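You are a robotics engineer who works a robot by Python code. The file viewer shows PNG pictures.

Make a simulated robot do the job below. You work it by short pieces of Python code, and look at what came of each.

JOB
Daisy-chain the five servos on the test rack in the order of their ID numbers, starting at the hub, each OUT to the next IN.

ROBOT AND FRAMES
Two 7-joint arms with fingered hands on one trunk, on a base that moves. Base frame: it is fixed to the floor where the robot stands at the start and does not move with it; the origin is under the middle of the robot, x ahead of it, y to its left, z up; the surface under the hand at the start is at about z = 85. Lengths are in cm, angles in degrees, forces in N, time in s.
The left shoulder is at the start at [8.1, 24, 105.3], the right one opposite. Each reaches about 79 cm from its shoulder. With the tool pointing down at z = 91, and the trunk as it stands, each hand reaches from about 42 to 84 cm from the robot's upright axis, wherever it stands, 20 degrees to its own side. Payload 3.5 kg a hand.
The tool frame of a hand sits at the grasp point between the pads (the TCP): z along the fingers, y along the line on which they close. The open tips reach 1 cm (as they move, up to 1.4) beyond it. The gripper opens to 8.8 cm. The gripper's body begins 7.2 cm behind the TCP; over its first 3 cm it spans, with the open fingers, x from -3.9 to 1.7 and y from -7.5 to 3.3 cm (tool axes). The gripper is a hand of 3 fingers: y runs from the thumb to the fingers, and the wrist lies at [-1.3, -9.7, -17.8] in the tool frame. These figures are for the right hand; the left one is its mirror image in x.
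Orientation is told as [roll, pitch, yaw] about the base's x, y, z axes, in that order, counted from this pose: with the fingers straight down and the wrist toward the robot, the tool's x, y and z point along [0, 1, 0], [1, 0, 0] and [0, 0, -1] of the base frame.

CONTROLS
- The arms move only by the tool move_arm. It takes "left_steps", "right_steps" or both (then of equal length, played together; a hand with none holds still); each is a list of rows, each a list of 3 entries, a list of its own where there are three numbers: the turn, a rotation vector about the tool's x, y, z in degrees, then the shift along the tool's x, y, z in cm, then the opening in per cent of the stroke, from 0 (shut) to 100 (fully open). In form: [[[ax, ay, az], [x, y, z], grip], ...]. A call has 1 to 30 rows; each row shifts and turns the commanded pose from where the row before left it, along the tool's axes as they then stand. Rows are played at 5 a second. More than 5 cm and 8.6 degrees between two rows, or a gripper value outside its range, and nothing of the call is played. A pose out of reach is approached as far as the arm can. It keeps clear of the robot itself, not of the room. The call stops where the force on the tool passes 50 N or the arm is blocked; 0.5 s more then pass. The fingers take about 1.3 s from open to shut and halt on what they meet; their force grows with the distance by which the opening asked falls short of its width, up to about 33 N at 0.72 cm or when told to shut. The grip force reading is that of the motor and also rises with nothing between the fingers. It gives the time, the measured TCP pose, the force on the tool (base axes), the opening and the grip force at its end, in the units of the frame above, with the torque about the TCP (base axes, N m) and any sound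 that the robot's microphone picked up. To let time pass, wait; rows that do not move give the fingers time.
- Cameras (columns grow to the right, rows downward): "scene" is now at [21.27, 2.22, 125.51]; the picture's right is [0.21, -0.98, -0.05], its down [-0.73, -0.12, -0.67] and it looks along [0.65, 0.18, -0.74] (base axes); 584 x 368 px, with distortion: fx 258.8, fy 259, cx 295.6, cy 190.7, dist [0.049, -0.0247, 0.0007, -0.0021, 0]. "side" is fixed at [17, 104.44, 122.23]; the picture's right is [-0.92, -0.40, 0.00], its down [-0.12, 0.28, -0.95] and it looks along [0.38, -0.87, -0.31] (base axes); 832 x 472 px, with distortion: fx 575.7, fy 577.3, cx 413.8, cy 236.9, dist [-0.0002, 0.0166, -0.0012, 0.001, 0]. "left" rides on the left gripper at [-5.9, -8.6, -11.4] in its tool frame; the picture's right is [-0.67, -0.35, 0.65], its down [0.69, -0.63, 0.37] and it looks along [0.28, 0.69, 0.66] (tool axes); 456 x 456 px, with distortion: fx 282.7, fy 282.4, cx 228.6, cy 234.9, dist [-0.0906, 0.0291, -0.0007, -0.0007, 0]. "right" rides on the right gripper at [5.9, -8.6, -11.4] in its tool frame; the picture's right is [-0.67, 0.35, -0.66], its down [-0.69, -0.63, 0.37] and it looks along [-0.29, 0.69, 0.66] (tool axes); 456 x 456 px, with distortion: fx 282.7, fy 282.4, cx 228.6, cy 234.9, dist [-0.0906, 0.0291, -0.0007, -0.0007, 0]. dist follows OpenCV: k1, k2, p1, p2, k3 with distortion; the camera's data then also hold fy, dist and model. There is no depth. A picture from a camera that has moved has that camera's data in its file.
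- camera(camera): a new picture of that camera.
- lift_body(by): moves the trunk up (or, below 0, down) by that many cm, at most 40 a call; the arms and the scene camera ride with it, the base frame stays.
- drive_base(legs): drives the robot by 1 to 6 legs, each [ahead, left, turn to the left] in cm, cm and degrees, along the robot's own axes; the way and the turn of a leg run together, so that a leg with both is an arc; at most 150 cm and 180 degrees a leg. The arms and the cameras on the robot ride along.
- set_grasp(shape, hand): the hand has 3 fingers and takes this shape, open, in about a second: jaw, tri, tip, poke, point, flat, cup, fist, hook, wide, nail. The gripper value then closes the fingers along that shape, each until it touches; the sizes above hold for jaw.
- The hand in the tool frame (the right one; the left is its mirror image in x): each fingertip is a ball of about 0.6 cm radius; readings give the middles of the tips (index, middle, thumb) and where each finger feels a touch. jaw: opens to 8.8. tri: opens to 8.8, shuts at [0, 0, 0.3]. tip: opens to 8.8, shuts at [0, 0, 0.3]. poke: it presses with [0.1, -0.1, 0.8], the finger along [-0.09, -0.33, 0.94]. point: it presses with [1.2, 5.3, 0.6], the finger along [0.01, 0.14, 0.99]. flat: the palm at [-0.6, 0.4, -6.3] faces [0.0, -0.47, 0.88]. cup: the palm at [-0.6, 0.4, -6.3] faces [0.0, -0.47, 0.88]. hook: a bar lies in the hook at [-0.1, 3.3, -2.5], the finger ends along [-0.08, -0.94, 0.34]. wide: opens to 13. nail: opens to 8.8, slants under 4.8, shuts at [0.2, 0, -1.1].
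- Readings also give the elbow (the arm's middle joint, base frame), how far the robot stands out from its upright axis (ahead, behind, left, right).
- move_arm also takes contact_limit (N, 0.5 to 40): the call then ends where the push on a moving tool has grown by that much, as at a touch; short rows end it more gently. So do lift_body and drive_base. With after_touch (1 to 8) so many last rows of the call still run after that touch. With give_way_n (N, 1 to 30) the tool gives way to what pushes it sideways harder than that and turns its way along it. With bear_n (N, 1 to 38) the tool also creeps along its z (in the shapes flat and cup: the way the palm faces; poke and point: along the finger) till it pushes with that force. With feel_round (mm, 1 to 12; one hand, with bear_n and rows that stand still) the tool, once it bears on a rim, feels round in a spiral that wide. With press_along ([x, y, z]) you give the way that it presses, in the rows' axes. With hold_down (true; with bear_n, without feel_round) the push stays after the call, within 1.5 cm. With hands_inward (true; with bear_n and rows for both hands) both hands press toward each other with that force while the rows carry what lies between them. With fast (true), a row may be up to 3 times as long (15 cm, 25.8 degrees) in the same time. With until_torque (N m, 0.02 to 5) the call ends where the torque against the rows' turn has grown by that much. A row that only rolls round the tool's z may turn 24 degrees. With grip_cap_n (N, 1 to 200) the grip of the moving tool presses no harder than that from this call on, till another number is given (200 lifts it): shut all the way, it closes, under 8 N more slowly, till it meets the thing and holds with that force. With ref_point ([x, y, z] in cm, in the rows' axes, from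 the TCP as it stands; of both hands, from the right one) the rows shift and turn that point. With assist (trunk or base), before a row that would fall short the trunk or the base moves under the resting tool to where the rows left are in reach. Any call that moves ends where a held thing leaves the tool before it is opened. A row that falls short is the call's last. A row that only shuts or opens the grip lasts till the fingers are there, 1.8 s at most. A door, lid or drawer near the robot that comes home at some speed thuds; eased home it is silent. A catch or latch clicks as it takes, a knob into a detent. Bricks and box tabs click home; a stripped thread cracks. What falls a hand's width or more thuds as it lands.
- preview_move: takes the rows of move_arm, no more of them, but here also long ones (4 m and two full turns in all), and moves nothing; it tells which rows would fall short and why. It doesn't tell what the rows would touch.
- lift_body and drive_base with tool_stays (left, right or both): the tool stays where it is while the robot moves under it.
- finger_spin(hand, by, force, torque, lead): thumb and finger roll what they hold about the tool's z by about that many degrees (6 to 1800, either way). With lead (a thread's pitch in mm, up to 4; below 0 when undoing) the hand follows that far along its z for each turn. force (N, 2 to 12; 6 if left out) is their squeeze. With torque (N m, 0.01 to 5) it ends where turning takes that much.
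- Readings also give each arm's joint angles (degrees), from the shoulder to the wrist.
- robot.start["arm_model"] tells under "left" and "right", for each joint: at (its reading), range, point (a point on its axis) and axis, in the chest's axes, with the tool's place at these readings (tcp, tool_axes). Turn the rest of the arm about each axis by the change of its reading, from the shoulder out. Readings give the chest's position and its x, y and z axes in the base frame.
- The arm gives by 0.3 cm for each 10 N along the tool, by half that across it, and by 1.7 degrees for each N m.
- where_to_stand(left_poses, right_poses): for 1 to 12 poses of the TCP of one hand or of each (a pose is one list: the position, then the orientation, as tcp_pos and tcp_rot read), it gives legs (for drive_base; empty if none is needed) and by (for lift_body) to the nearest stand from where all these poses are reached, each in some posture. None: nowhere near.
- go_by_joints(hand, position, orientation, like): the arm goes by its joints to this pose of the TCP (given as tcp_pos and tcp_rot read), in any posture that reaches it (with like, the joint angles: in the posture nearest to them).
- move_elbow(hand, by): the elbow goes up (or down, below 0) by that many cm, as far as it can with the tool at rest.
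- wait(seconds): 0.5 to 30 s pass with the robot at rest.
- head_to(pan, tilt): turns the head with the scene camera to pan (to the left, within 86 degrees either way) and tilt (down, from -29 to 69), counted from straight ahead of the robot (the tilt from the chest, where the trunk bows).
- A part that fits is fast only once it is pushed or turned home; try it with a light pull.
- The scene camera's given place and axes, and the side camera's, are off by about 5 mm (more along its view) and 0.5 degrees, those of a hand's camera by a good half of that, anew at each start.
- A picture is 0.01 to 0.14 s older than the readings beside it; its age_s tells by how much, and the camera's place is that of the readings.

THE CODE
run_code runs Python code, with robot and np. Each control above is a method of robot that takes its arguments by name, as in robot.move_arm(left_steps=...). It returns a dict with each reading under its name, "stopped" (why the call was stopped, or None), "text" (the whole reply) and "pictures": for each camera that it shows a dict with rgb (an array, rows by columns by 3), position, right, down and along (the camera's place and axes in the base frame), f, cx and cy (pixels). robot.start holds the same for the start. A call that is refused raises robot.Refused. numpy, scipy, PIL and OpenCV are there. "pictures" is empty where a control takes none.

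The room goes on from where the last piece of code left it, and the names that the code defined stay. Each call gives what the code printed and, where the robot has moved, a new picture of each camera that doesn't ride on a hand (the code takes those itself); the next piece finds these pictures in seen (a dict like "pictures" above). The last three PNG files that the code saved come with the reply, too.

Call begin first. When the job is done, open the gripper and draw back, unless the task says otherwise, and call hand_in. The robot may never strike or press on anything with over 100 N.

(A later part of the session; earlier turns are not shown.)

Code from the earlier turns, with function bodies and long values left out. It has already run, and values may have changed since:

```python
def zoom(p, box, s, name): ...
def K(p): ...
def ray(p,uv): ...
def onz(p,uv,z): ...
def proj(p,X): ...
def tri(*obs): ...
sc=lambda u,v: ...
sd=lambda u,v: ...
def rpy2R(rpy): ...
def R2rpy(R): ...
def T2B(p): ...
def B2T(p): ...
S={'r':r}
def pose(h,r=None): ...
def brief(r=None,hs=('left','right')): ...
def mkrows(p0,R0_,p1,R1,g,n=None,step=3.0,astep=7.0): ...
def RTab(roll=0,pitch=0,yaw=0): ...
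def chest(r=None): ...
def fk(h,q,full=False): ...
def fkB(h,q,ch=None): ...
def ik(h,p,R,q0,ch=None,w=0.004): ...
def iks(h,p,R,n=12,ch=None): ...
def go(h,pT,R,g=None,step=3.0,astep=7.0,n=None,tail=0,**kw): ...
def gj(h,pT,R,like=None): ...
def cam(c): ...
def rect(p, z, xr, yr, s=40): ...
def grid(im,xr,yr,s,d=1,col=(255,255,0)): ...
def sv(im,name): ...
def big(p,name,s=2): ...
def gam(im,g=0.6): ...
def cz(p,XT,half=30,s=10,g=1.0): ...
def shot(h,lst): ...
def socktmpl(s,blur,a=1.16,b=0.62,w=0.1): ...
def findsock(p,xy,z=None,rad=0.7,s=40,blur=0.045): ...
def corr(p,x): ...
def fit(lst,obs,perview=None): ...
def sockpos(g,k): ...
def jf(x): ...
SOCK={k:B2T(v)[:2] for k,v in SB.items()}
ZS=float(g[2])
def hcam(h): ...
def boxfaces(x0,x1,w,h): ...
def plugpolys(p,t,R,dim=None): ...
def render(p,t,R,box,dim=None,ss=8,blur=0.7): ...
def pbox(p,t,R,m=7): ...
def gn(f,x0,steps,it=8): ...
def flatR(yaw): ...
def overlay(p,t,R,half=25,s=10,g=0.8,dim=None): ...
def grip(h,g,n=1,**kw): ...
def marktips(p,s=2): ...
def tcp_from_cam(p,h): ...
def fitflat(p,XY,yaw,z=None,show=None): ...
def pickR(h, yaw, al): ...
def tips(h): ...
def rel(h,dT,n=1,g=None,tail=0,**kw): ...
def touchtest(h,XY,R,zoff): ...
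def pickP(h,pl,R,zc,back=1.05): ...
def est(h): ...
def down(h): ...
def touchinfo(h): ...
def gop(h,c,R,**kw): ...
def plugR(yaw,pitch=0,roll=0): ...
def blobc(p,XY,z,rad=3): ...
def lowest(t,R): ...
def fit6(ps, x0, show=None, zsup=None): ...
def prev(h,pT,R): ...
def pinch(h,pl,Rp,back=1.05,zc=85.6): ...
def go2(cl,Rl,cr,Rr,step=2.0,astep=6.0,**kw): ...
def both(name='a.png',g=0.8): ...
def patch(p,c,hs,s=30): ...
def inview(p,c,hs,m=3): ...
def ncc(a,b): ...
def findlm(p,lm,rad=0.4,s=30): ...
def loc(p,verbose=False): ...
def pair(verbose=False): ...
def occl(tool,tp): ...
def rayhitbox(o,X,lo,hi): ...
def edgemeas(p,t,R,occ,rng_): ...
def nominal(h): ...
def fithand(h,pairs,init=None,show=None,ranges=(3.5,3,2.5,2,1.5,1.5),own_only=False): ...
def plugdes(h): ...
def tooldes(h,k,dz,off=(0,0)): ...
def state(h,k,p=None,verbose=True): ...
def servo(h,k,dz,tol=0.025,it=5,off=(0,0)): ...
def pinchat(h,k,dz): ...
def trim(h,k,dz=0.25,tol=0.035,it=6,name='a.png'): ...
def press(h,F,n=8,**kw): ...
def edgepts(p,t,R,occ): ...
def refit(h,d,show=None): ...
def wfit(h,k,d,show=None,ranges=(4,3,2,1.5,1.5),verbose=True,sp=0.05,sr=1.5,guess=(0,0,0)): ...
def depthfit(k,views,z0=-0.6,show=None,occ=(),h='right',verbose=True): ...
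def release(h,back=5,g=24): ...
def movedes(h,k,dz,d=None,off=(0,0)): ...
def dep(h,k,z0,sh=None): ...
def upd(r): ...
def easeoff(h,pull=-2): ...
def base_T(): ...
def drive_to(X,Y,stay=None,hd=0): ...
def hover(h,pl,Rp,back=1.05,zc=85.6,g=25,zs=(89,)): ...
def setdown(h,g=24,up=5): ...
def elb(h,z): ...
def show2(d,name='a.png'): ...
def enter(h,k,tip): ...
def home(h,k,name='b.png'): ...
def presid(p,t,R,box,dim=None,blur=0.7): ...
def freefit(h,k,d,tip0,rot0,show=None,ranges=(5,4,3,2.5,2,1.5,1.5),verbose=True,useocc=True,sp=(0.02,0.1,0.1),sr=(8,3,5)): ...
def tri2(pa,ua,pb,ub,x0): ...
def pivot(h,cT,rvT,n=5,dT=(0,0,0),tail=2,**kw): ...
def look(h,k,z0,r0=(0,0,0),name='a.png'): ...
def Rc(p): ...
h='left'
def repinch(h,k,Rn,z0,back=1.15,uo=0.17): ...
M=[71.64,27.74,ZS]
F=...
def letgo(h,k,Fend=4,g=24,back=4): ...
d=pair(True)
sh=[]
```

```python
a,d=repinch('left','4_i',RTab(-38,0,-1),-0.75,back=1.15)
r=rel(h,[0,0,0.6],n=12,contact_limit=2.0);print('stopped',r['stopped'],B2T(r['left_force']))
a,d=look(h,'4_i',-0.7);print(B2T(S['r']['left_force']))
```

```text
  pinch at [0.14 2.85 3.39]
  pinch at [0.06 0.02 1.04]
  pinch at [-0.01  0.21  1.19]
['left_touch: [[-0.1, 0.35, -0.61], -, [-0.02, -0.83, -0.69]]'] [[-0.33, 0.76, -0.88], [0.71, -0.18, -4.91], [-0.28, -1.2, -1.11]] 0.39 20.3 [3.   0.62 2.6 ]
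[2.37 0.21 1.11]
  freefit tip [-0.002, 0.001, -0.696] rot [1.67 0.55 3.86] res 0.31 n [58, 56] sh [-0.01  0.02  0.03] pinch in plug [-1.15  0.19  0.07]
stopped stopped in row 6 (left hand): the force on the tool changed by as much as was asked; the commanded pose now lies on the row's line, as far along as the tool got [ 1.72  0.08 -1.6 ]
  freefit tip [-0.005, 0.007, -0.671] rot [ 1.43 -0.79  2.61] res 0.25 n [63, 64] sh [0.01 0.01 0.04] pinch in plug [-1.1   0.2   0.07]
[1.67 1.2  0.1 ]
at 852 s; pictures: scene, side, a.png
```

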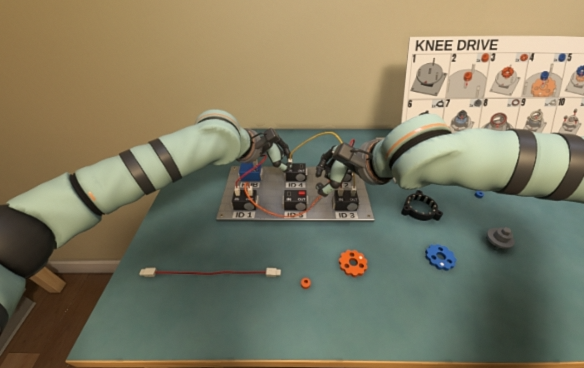

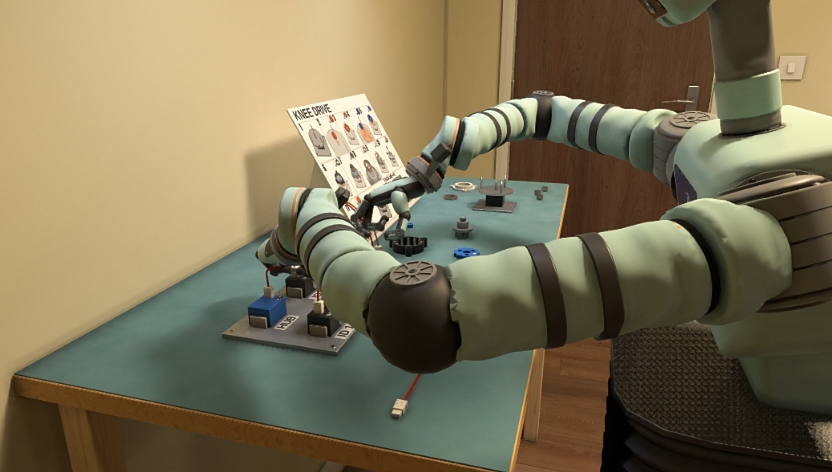

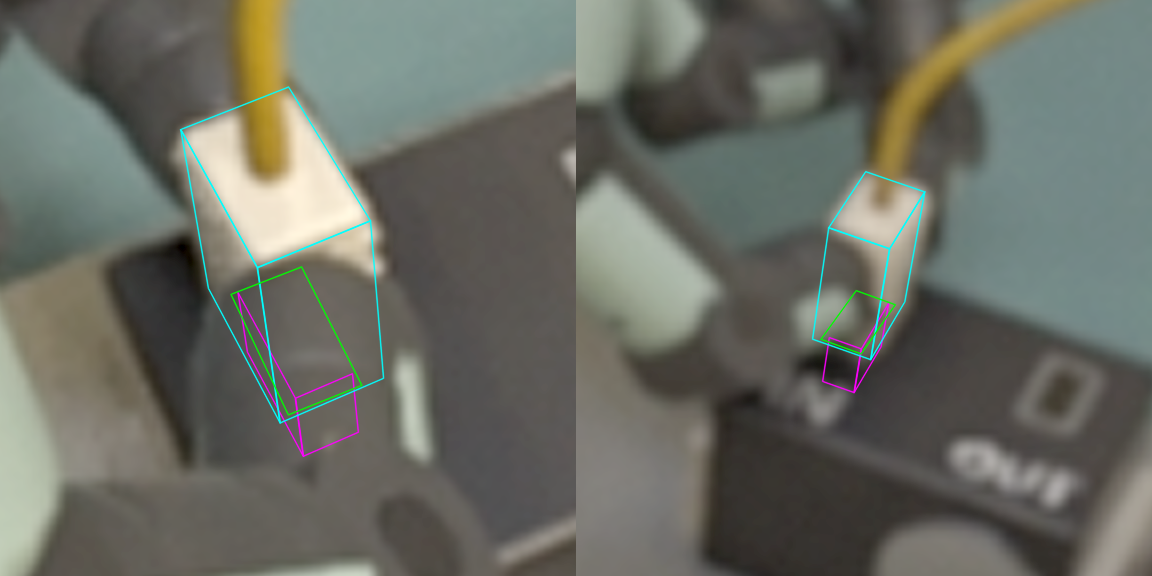

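```python
for i in range(2):
    r=rel(h,[0.03,0.01,0.35],n=7,contact_limit=2.5);print('stopped',r['stopped'],B2T(r['left_force']))
    z0=a[0][2];a,d=look(h,'4_i',z0+0.05);print(B2T(S['r']['left_force']))
    if r['stopped'] or a[0][2]>-0.5: break
```

```text
stopped stopped in row 4 (left hand): the force on the tool changed by as much as was asked; the commanded pose now lies on the row's line, as far along as the tool got [ 1.98 -0.25 -1.  ]
  freefit tip [-0.007, 0.008, -0.662] rot [ 1.59 -1.05  2.84] res 0.26 n [64, 68] sh [0.01 0.02 0.04] pinch in plug [-1.1   0.19  0.07]
[ 1.72 -0.72 -0.4 ]
at 854 s; pictures: scene, side, a.png
```

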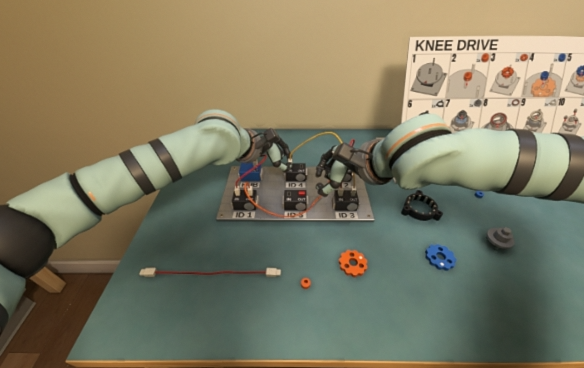

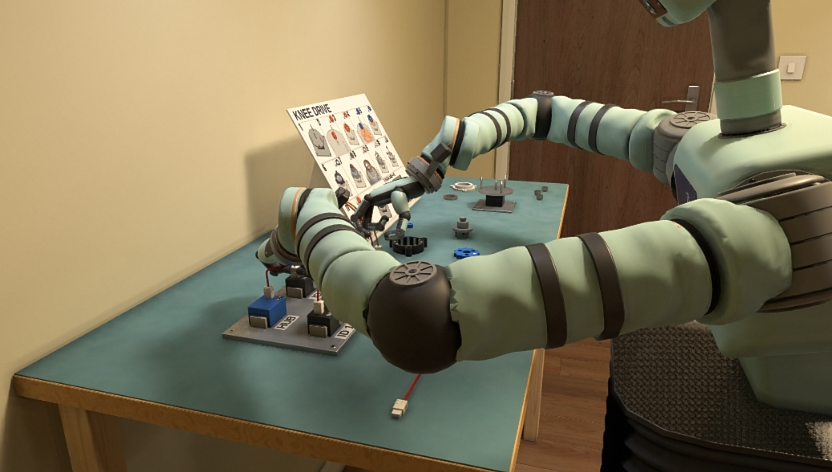

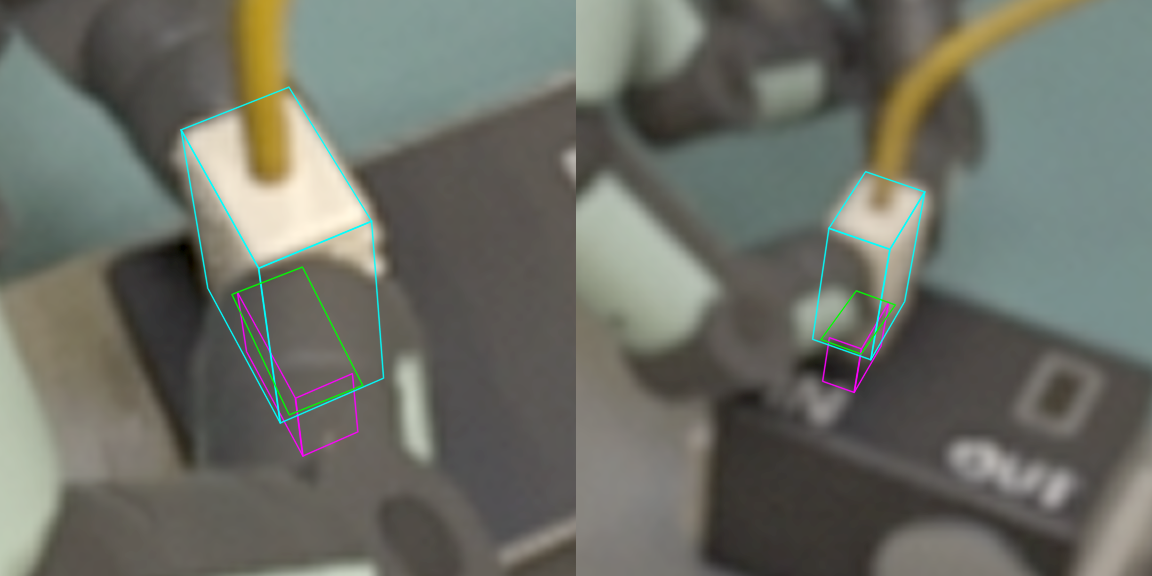

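```python
pivot(h,M,[-1,0.5,-2.5],dT=[0.02,0,0],n=2)
press(h,10,n=5);press(h,17,n=8);a,d=look(h,'4_i',-0.76)
letgo(h,'4_i')
d=pair(True);sh=[];a=freefit('left','4_i',d,[0,0,-0.7],[0,0,0],sh,ranges=(3,2.5,2,1.5,1.5),useocc=False,sp=(0.01,0.01,0.2),sr=(2,2,4));sv(np.hstack(sh),'a.png')
r=rel('left',[0,1.5,6],n=4);brief()
```

```text
pivot F [-0.56 -0.44 -1.41] None
press 10 F [-0.4   0.05  9.7 ] gf 19.9 None []
press 17 F [ 3.61 -0.16 16.6 ] gf 20.1 None []
  freefit tip [-0.001, -0.002, -0.779] rot [-0.04 -0.52  0.99] res 0.33 n [62, 63] sh [0.   0.02 0.01] pinch in plug [-0.99  0.21  0.07]
   unload [-0.53 -0.35  9.82]
   unload [-1.42 -0.12  6.74]
   unload [-1.34  0.28  5.22]
[] [[-0.21, 1.63, -0.97], [0.71, -0.27, -4.04], [-0.08, -1.67, -1.13]] 2.23 0.1 [ 0.72 -0.7   0.3 ]
loc 7 [-0.02  0.14  0.06 -0.03 -0.02  0.01] rms px 0.07
loc 13 [ 0.01  0.03 -0.11 -0.11  0.01  0.08] rms px 0.07
  freefit tip [-0.0, 0.0, -0.767] rot [ 0.44 -0.9  -5.53] res 0.30 n [99, 105] sh [0.01 0.01 0.01] pinch in plug [-3.76 -0.02  2.82]
left T [71.94 31.17 97.4 ] rpyT [-39.2   0.5  -3.6] F [-0.27 -0.57 -0.1 ] op 2.16 gf 0.1 q [ 88  49 -54  78  97 -59  72] elb [ 40.85  61.87 105.29]
right T [59.84 22.58 93.88] rpyT [34.7  0.2  0. ] F [-0.86 -0.39  0.5 ] op 2.15 gf 0.1 q [ 96  62 -75 114  73 -57 116] elb [ 38.83 -15.37 110.21]
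  > left joints allow a turn about the tool's z of: [80.0, -80.0]
at 866 s; pictures: scene, side, a.png
```

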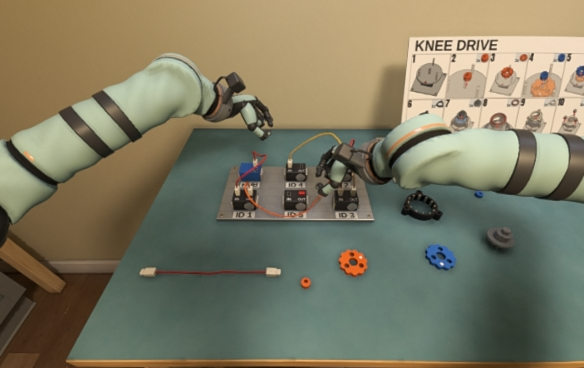

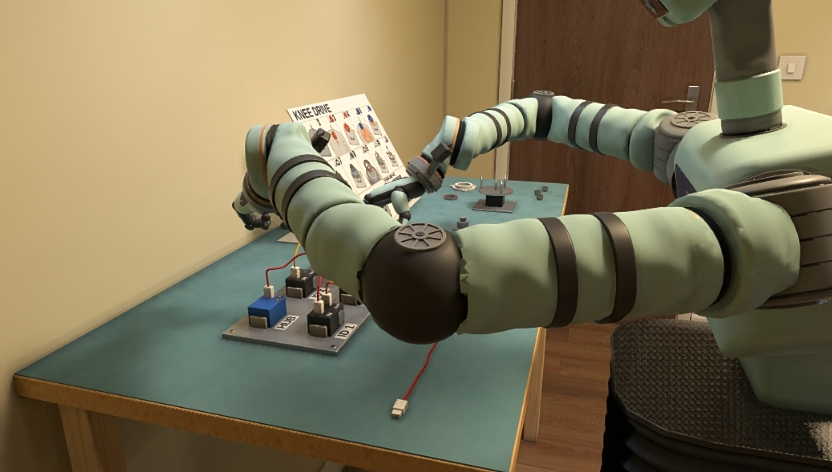

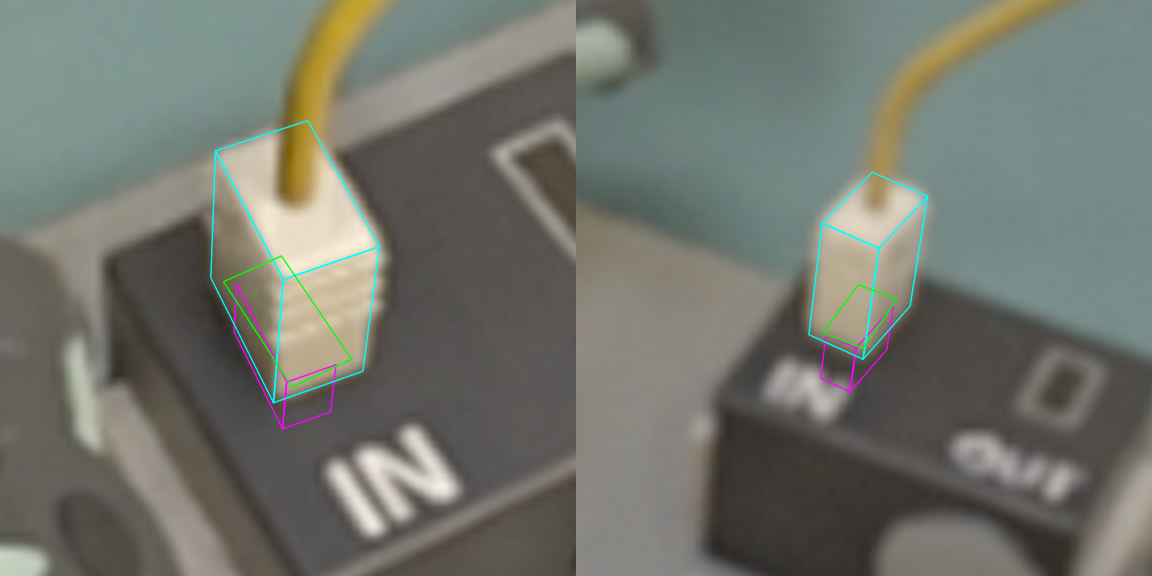

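```python
r=gop('right',[55,21,99],RTab(35),step=1.5,contact_limit=4);print(r['stopped'])
r=gop('left',[64,38,104],RTab(-35),step=2);print(r['stopped'])
r=gop('right',[54,12,101],RTab(25),step=2);print(r['stopped'])
d=pair(True);show2(d)
p=cam('scene');big(p,'b.png');brief()
```

```text
None
None
None
loc 12 [-0.11  0.01 -0.   -0.02 -0.01  0.06] rms px 0.07
loc 5 [ 0.1   0.03 -0.04 -0.05  0.05 -0.  ] rms px 0.08
left T [ 64.    37.53 103.28] rpyT [-34.8  -0.1  -0.1] F [-0.23  0.53 -0.3 ] op 2.16 gf 0.0 q [ 90  69 -52 102 100 -68  88] elb [ 35.73  69.54 110.  ]
right T [53.93 12.08 99.86] rpyT [25.4 -0.3  0. ] F [0.21 0.07 0.  ] op 2.15 gf 0.1 q [103  84 -71 128  93 -65 104] elb [ 30.13 -22.34 115.28]
at 872 s; pictures: scene, side, a.png, b.png
```

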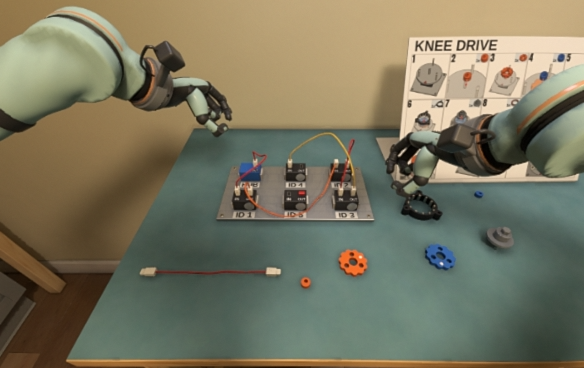

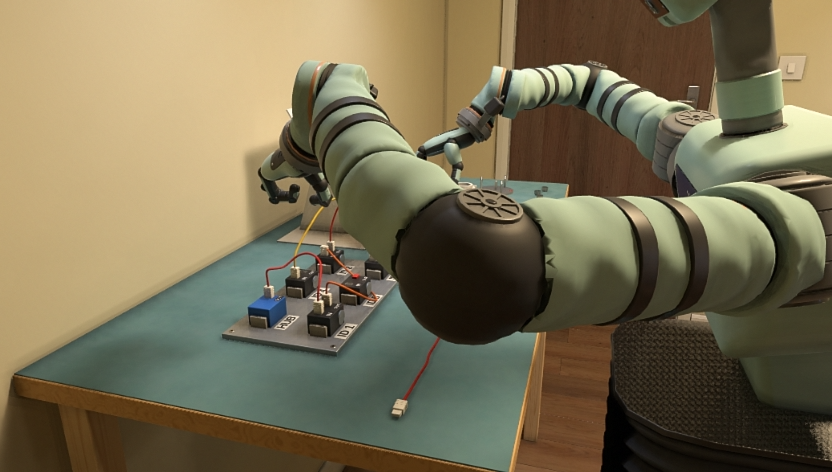

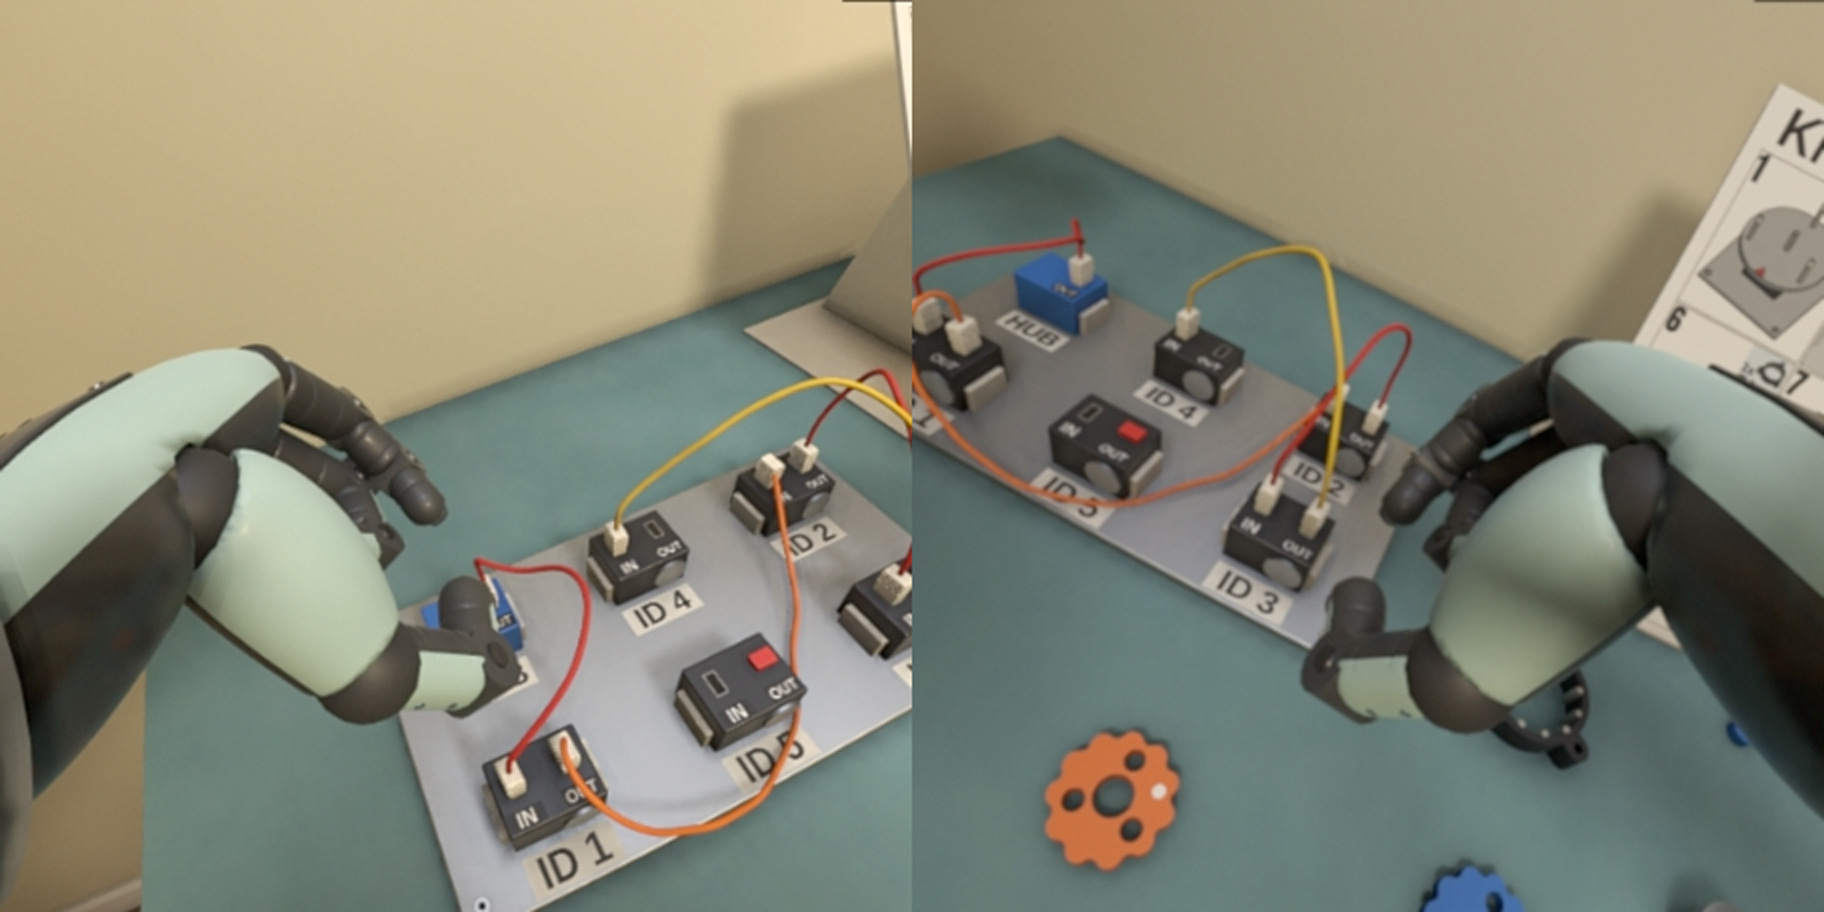

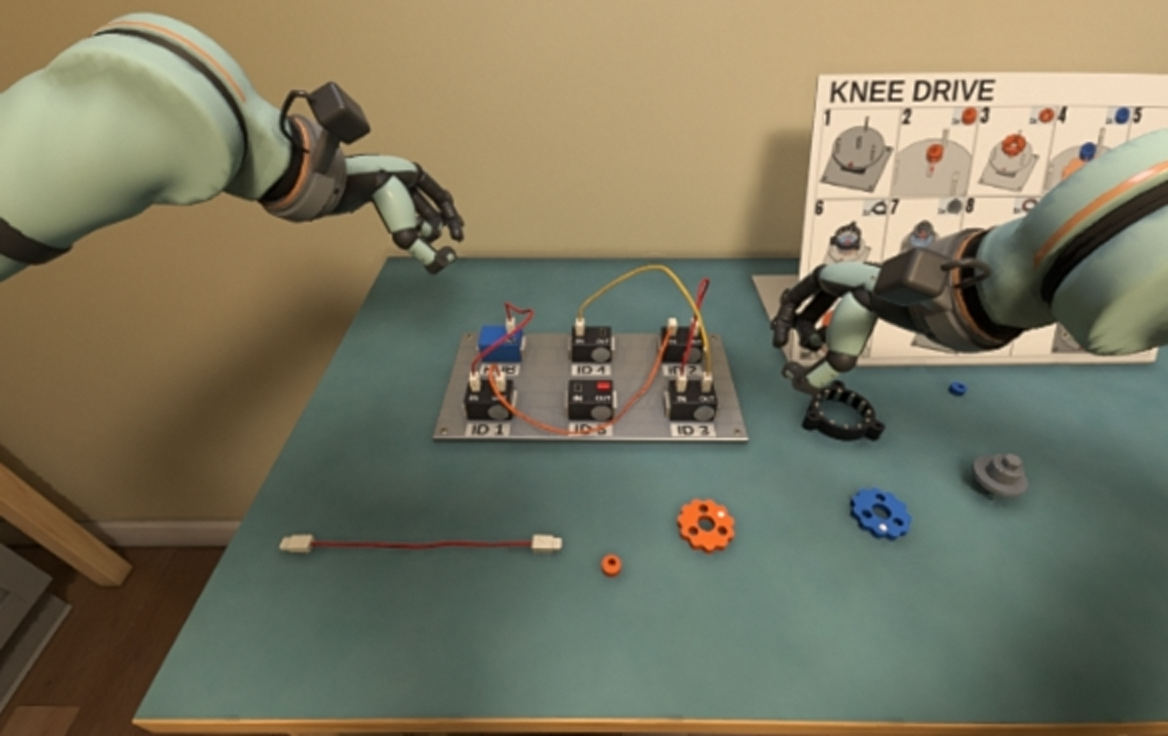

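```python
gop('left',[62,33,97],RTab(-40),step=2)
r=gop('right',[54,24.5,98],RTab(45),step=2,g=8);print(r['stopped'])
r=gop('right',[56,24.85,94.5],RTab(45),step=1.5,contact_limit=4);print(r['stopped'])
r=gop('right',[64,24.85,94],RTab(45),step=0.8,contact_limit=4);print(r['stopped'])
d=pair(True);show2(d);brief();big(cam('scene'),'b.png')
```

```text
None
None
None
loc 13 [-0.06  0.06 -0.   -0.04 -0.04  0.01] rms px 0.06
loc 9 [ 0.   -0.02 -0.03 -0.09 -0.01 -0.05] rms px 0.13
left T [61.97 32.8  95.88] rpyT [-40.    0.2   0. ] F [-0.93  0.62 -0.2 ] op 2.16 gf 0.0 q [ 80  64 -55 110  81 -57  99] elb [ 35.99  68.99 105.73]
right T [63.96 25.5  93.12] rpyT [45.   0.4 -0.3] F [ 0.33 -0.55 -0.2 ] op 0.8 gf 0.1 q [ 91  54 -73 102  67 -43 112] elb [ 40.11 -12.71 107.35]
at 882 s; pictures: scene, side, a.png, b.png
```

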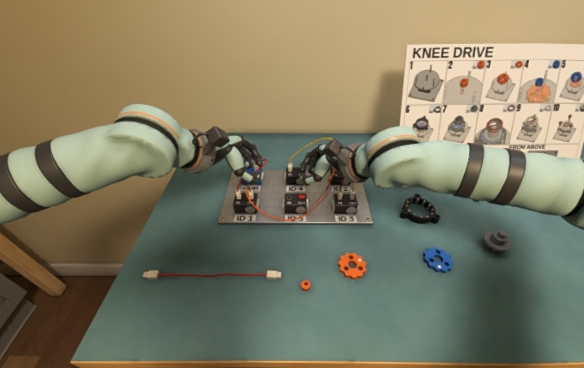

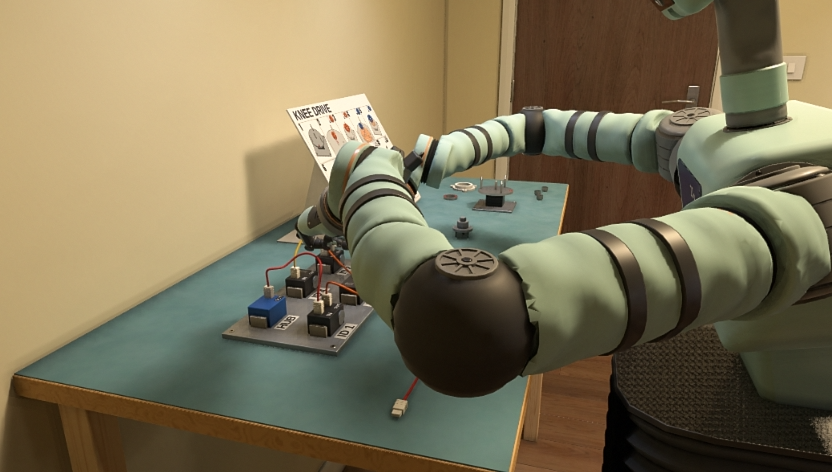

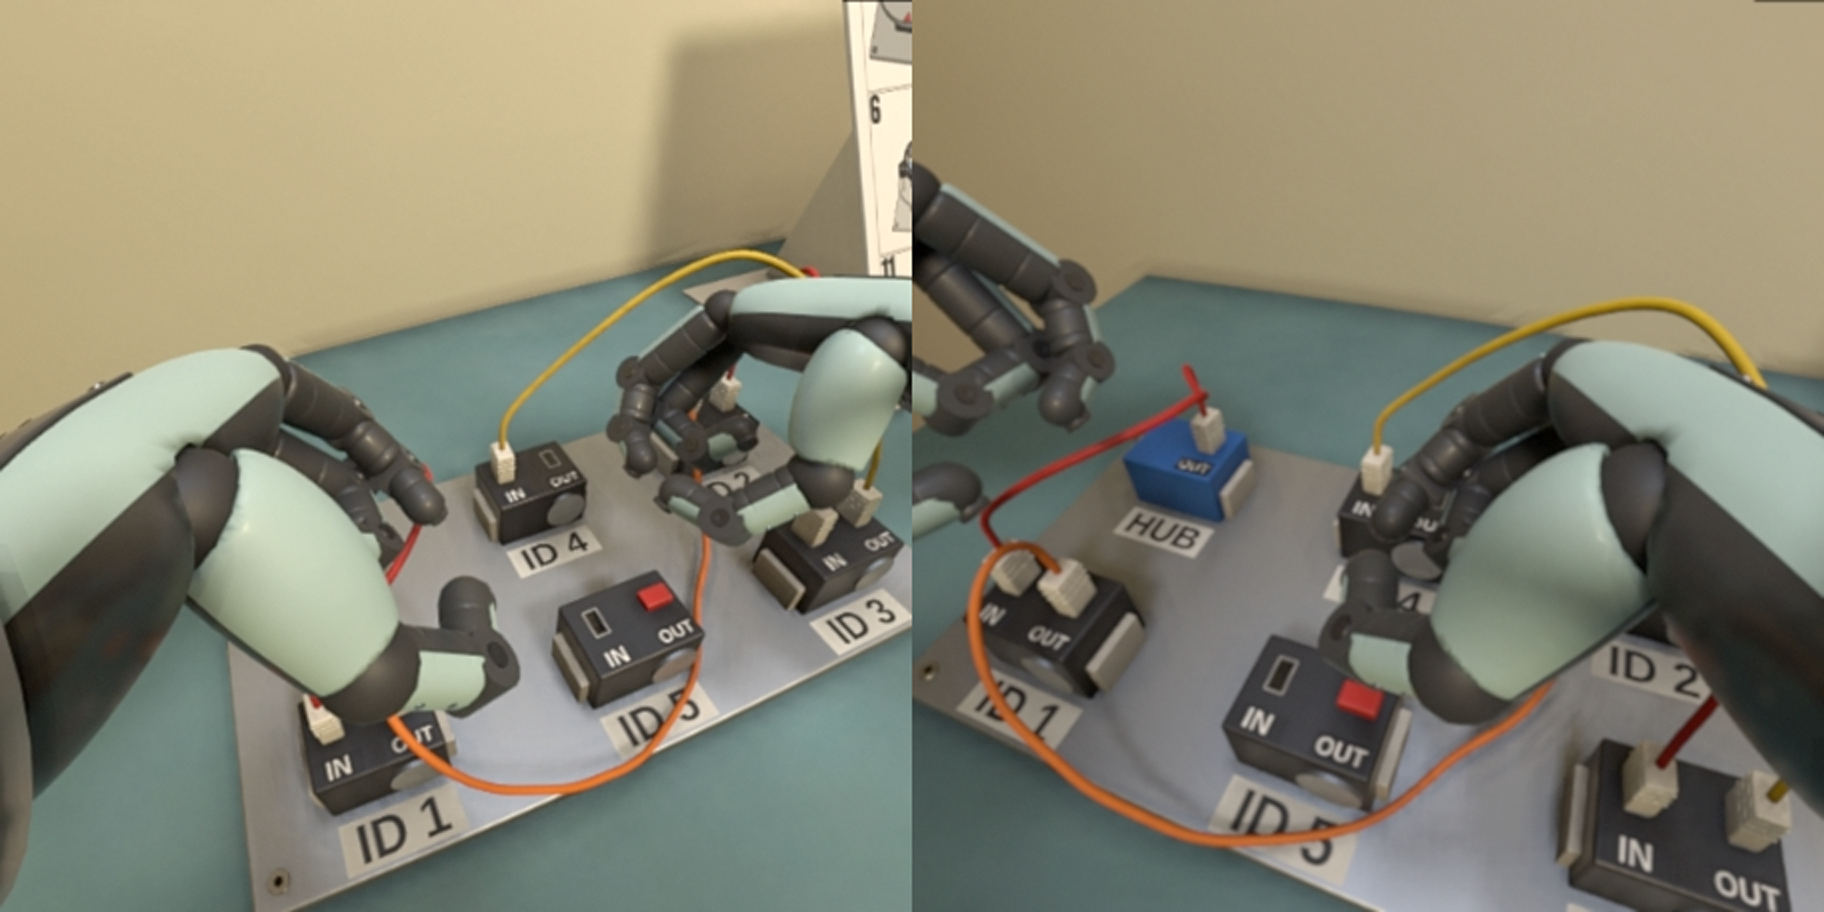

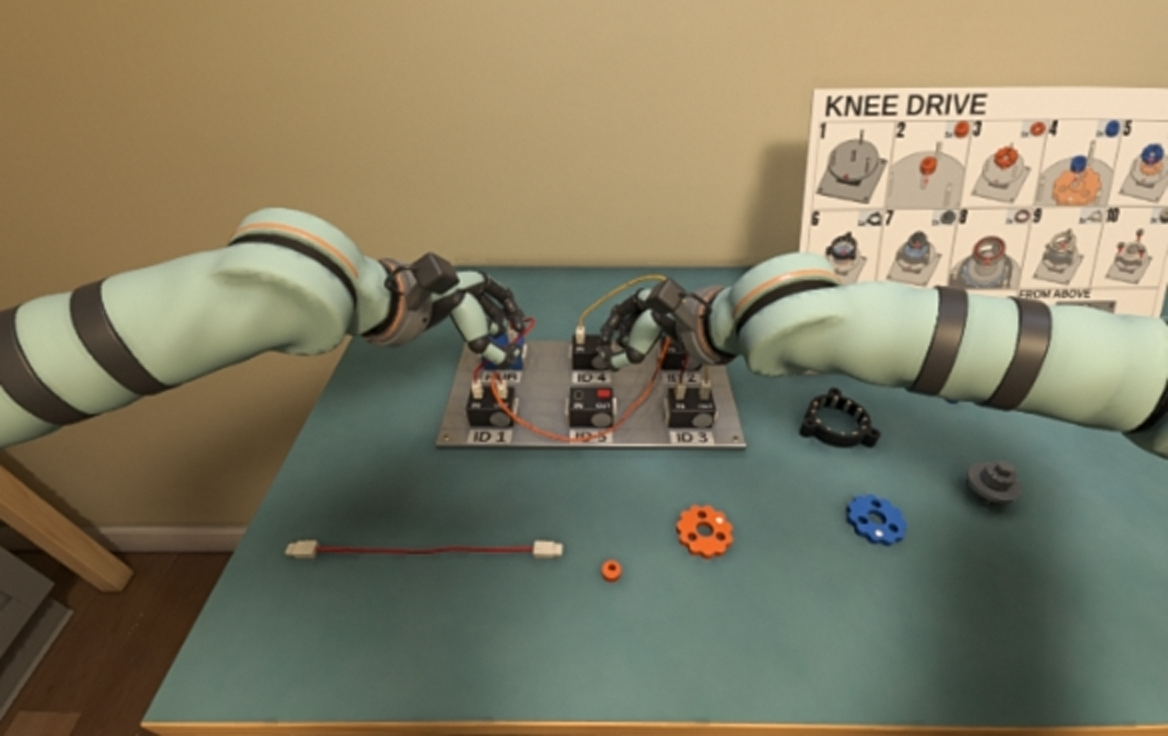

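```python
r=gop('right',[68,24.85,93],RTab(45),step=0.6,contact_limit=3);print(r['stopped'])
d=pair();show2(d,'b.png')
if not r['stopped']:
    r=gop('right',[71.6,24.85,91.5],RTab(45),step=0.5,contact_limit=3);print(r['stopped'])
d=pair(True);show2(d);brief();print(B2T(S['r']['right_mean force']))
```

```text
None
None
loc 16 [-0.06  0.06  0.   -0.05 -0.04  0.02] rms px 0.06
loc 6 [ 0.04 -0.05  0.12  0.01  0.05 -0.03] rms px 0.05
left T [61.96 32.81 95.89] rpyT [-40.    0.2   0. ] F [ 0.35  0.36 -0.1 ] op 2.16 gf 0.0 q [ 80  64 -55 110  81 -57  99] elb [ 36.1   68.74 106.19]
right T [71.74 25.56 90.77] rpyT [45.  -0.3 -0.1] F [-1.81  0.03 -0.3 ] op 0.81 gf 0.1 q [ 92  45 -75  78  80 -34  88] elb [ 41.78  -8.57 106.09]
[-1.3  -0.23 -0.96]
at 887 s; pictures: scene, side, b.png, a.png
```

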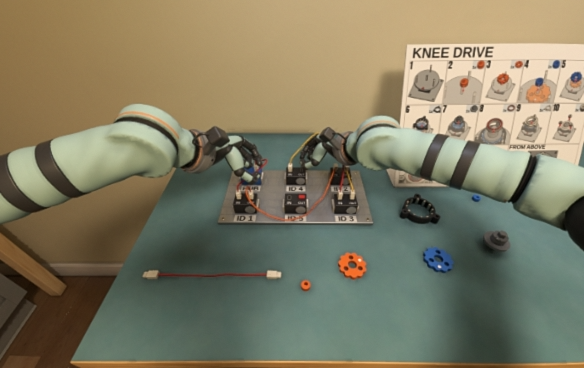

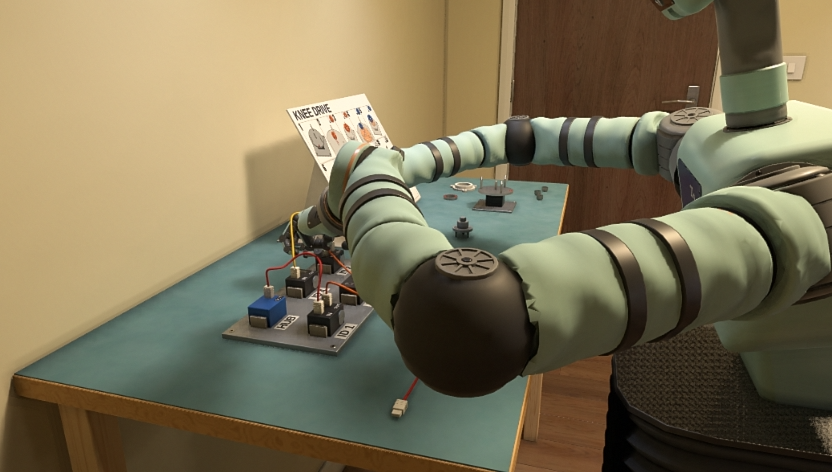

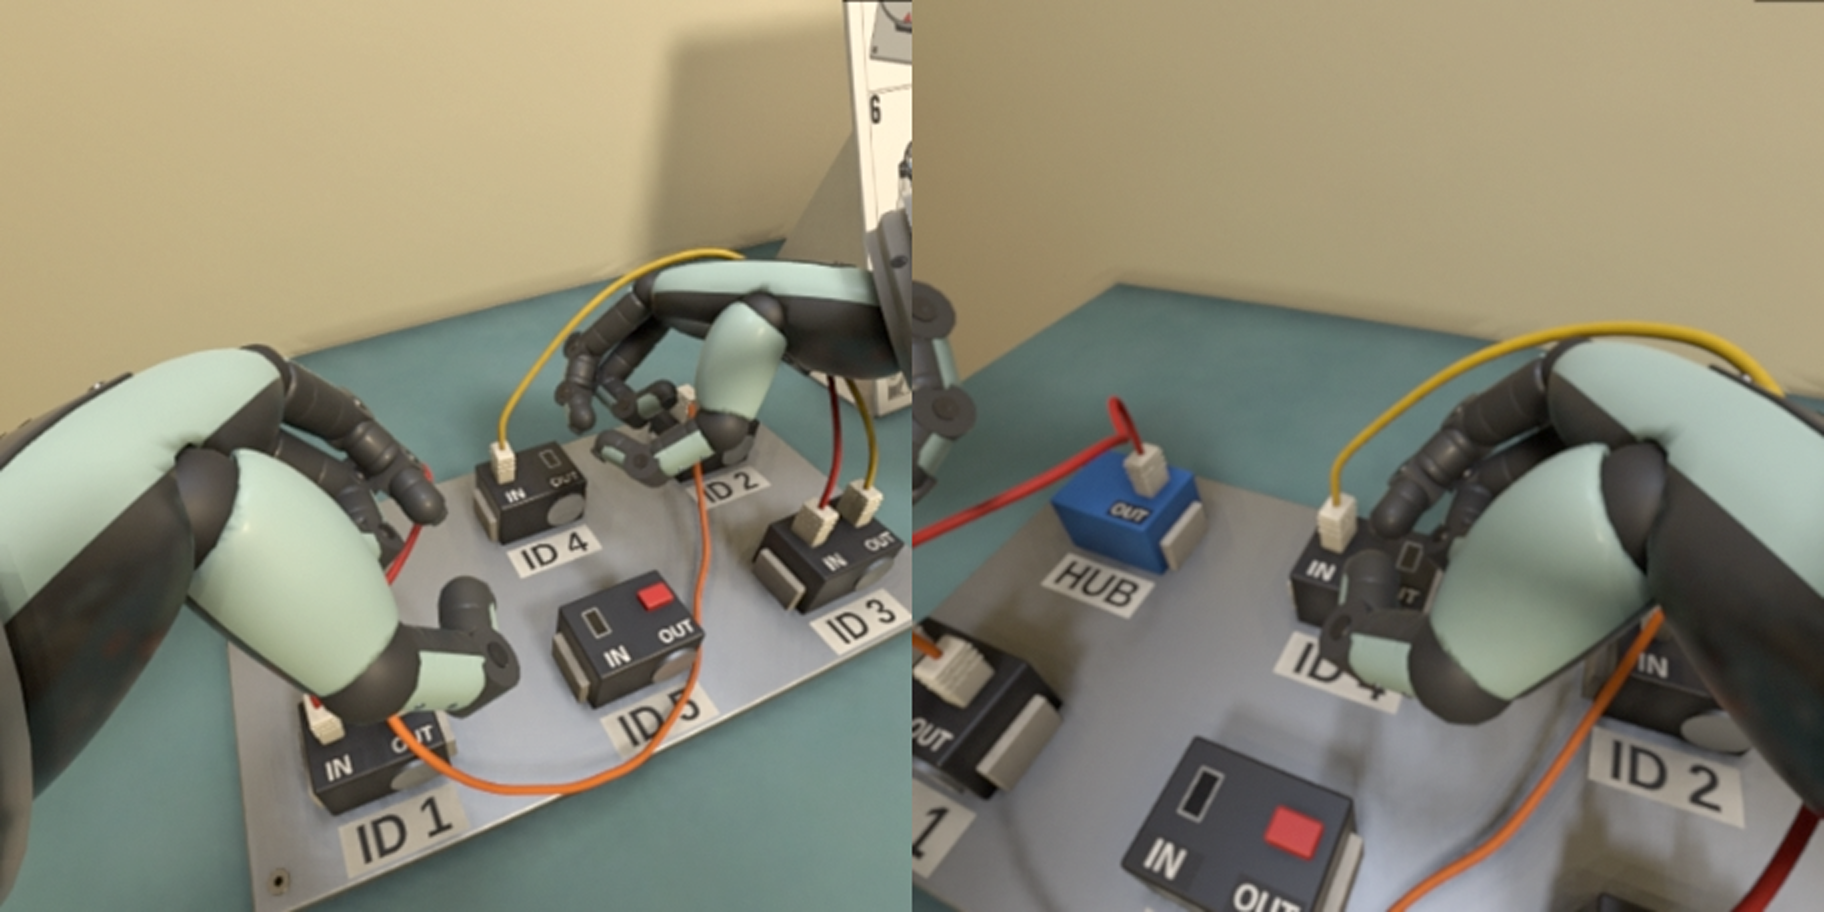

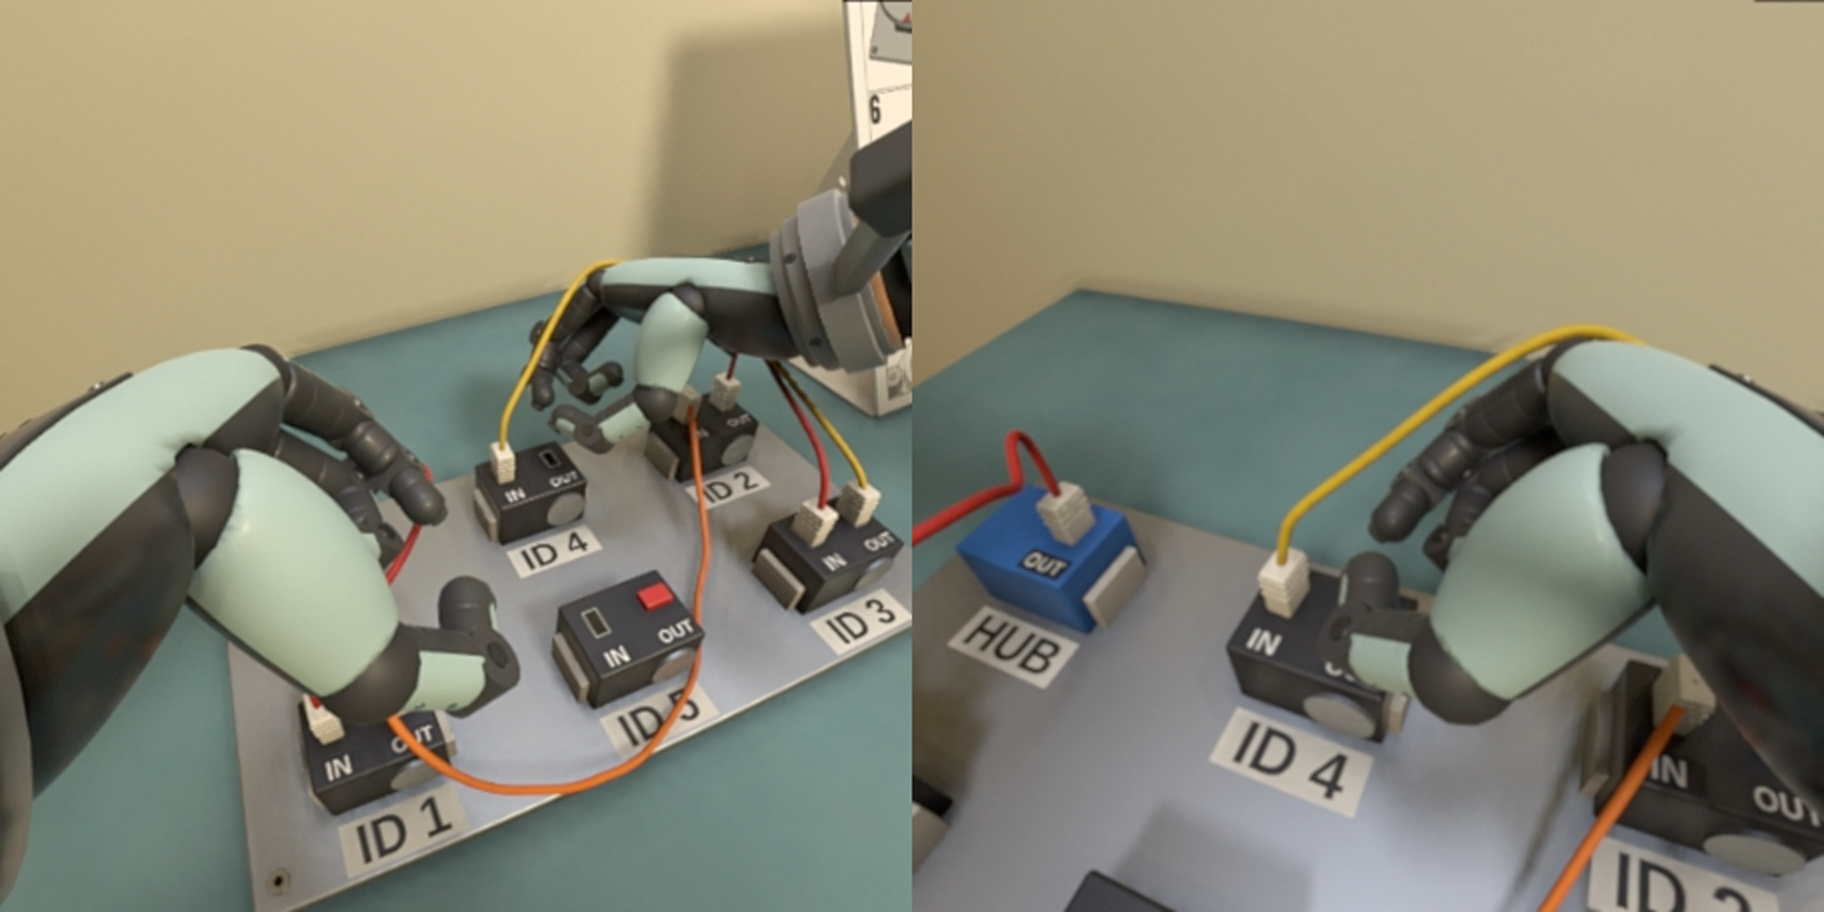

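```python
r=gop('right',[71.6,24.85,90.1],RTab(45),step=0.3,contact_limit=3);print(r['stopped'])
d=pair(True);show2(d,'b.png');print(B2T(S['r']['right_mean force']));touchinfo('right')
for k in ('4_i','3_o','3_i','2_o','2_i'): depthfit(k,[d['left']]+([d['right']] if k=='4_i' else []),-0.75,None,h='left')
r=gop('right',[70,24.85,91.5],RTab(45),step=0.5,contact_limit=3);print(r['stopped'])
r=gop('right',[63,24.85,92.5],RTab(45),step=0.8,contact_limit=3);print(r['stopped'])
r=gop('right',[55,24.85,95],RTab(45),step=1.2,contact_limit=3);print(r['stopped'])
d=pair(True);show2(d)
for k in ('4_i','3_o','3_i','2_o','2_i'): depthfit(k,[p for p in (d['left'],d['right']) if inview(p,[*SOCK[k],ZS+1],(1,1),8)],-0.75,None,h='left')
```

```text
None
loc 16 [-0.06  0.05 -0.   -0.06 -0.03  0.02] rms px 0.06
loc 6 [-0.03  0.06  0.12  0.01  0.03  0.02] rms px 0.04
[ 0.06 -0.14 -0.06]
[] [[0.33, 0.88, -1.01], [-0.82, -0.33, -3.9], [0.22, -1.03, -1.28]] 0.73 0.1 [ 0.83  0.2  -0.9 ]
  depth 4_i -0.796 [ 0.   -0.   -0.8   3.06 -0.3  -0.01] [16, 6]
  depth 3_o -0.678 [ 0.    0.   -0.68  4.84  1.93  1.8 ] [16]
  depth 3_i -0.712 [ 0.    0.   -0.71  0.51  0.78  0.58] [16]
  depth 2_o -0.859 [-0.   -0.   -0.86 -0.13 -0.79 -0.09] [16]
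  depth 2_i -0.623 [-0.   -0.   -0.62  0.23 -0.75 -2.08] [16]
None
None
None
loc 14 [-0.07  0.06 -0.   -0.04 -0.02  0.02] rms px 0.06
loc 4 [-0.05 -0.02 -0.02  0.   -0.02 -0.  ] rms px 0.02
  depth 4_i -0.762 [ 0.   -0.   -0.76  5.09 -0.17 -1.46] [14, 4]
  depth 3_o -0.738 [ 0.    0.   -0.74  0.26  0.16  4.64] [14, 4]
  depth 3_i -0.653 [ 0.    0.   -0.65  0.16  2.94 -0.3 ] [14, 4]
  depth 2_o -0.745 [-0.   -0.   -0.74  1.22  0.05 -0.75] [14, 4]
  depth 2_i -0.724 [-0.   -0.   -0.72 -0.05 -0.69 -1.65] [14, 4]
at 898 s; pictures: scene, side, b.png, a.png
```

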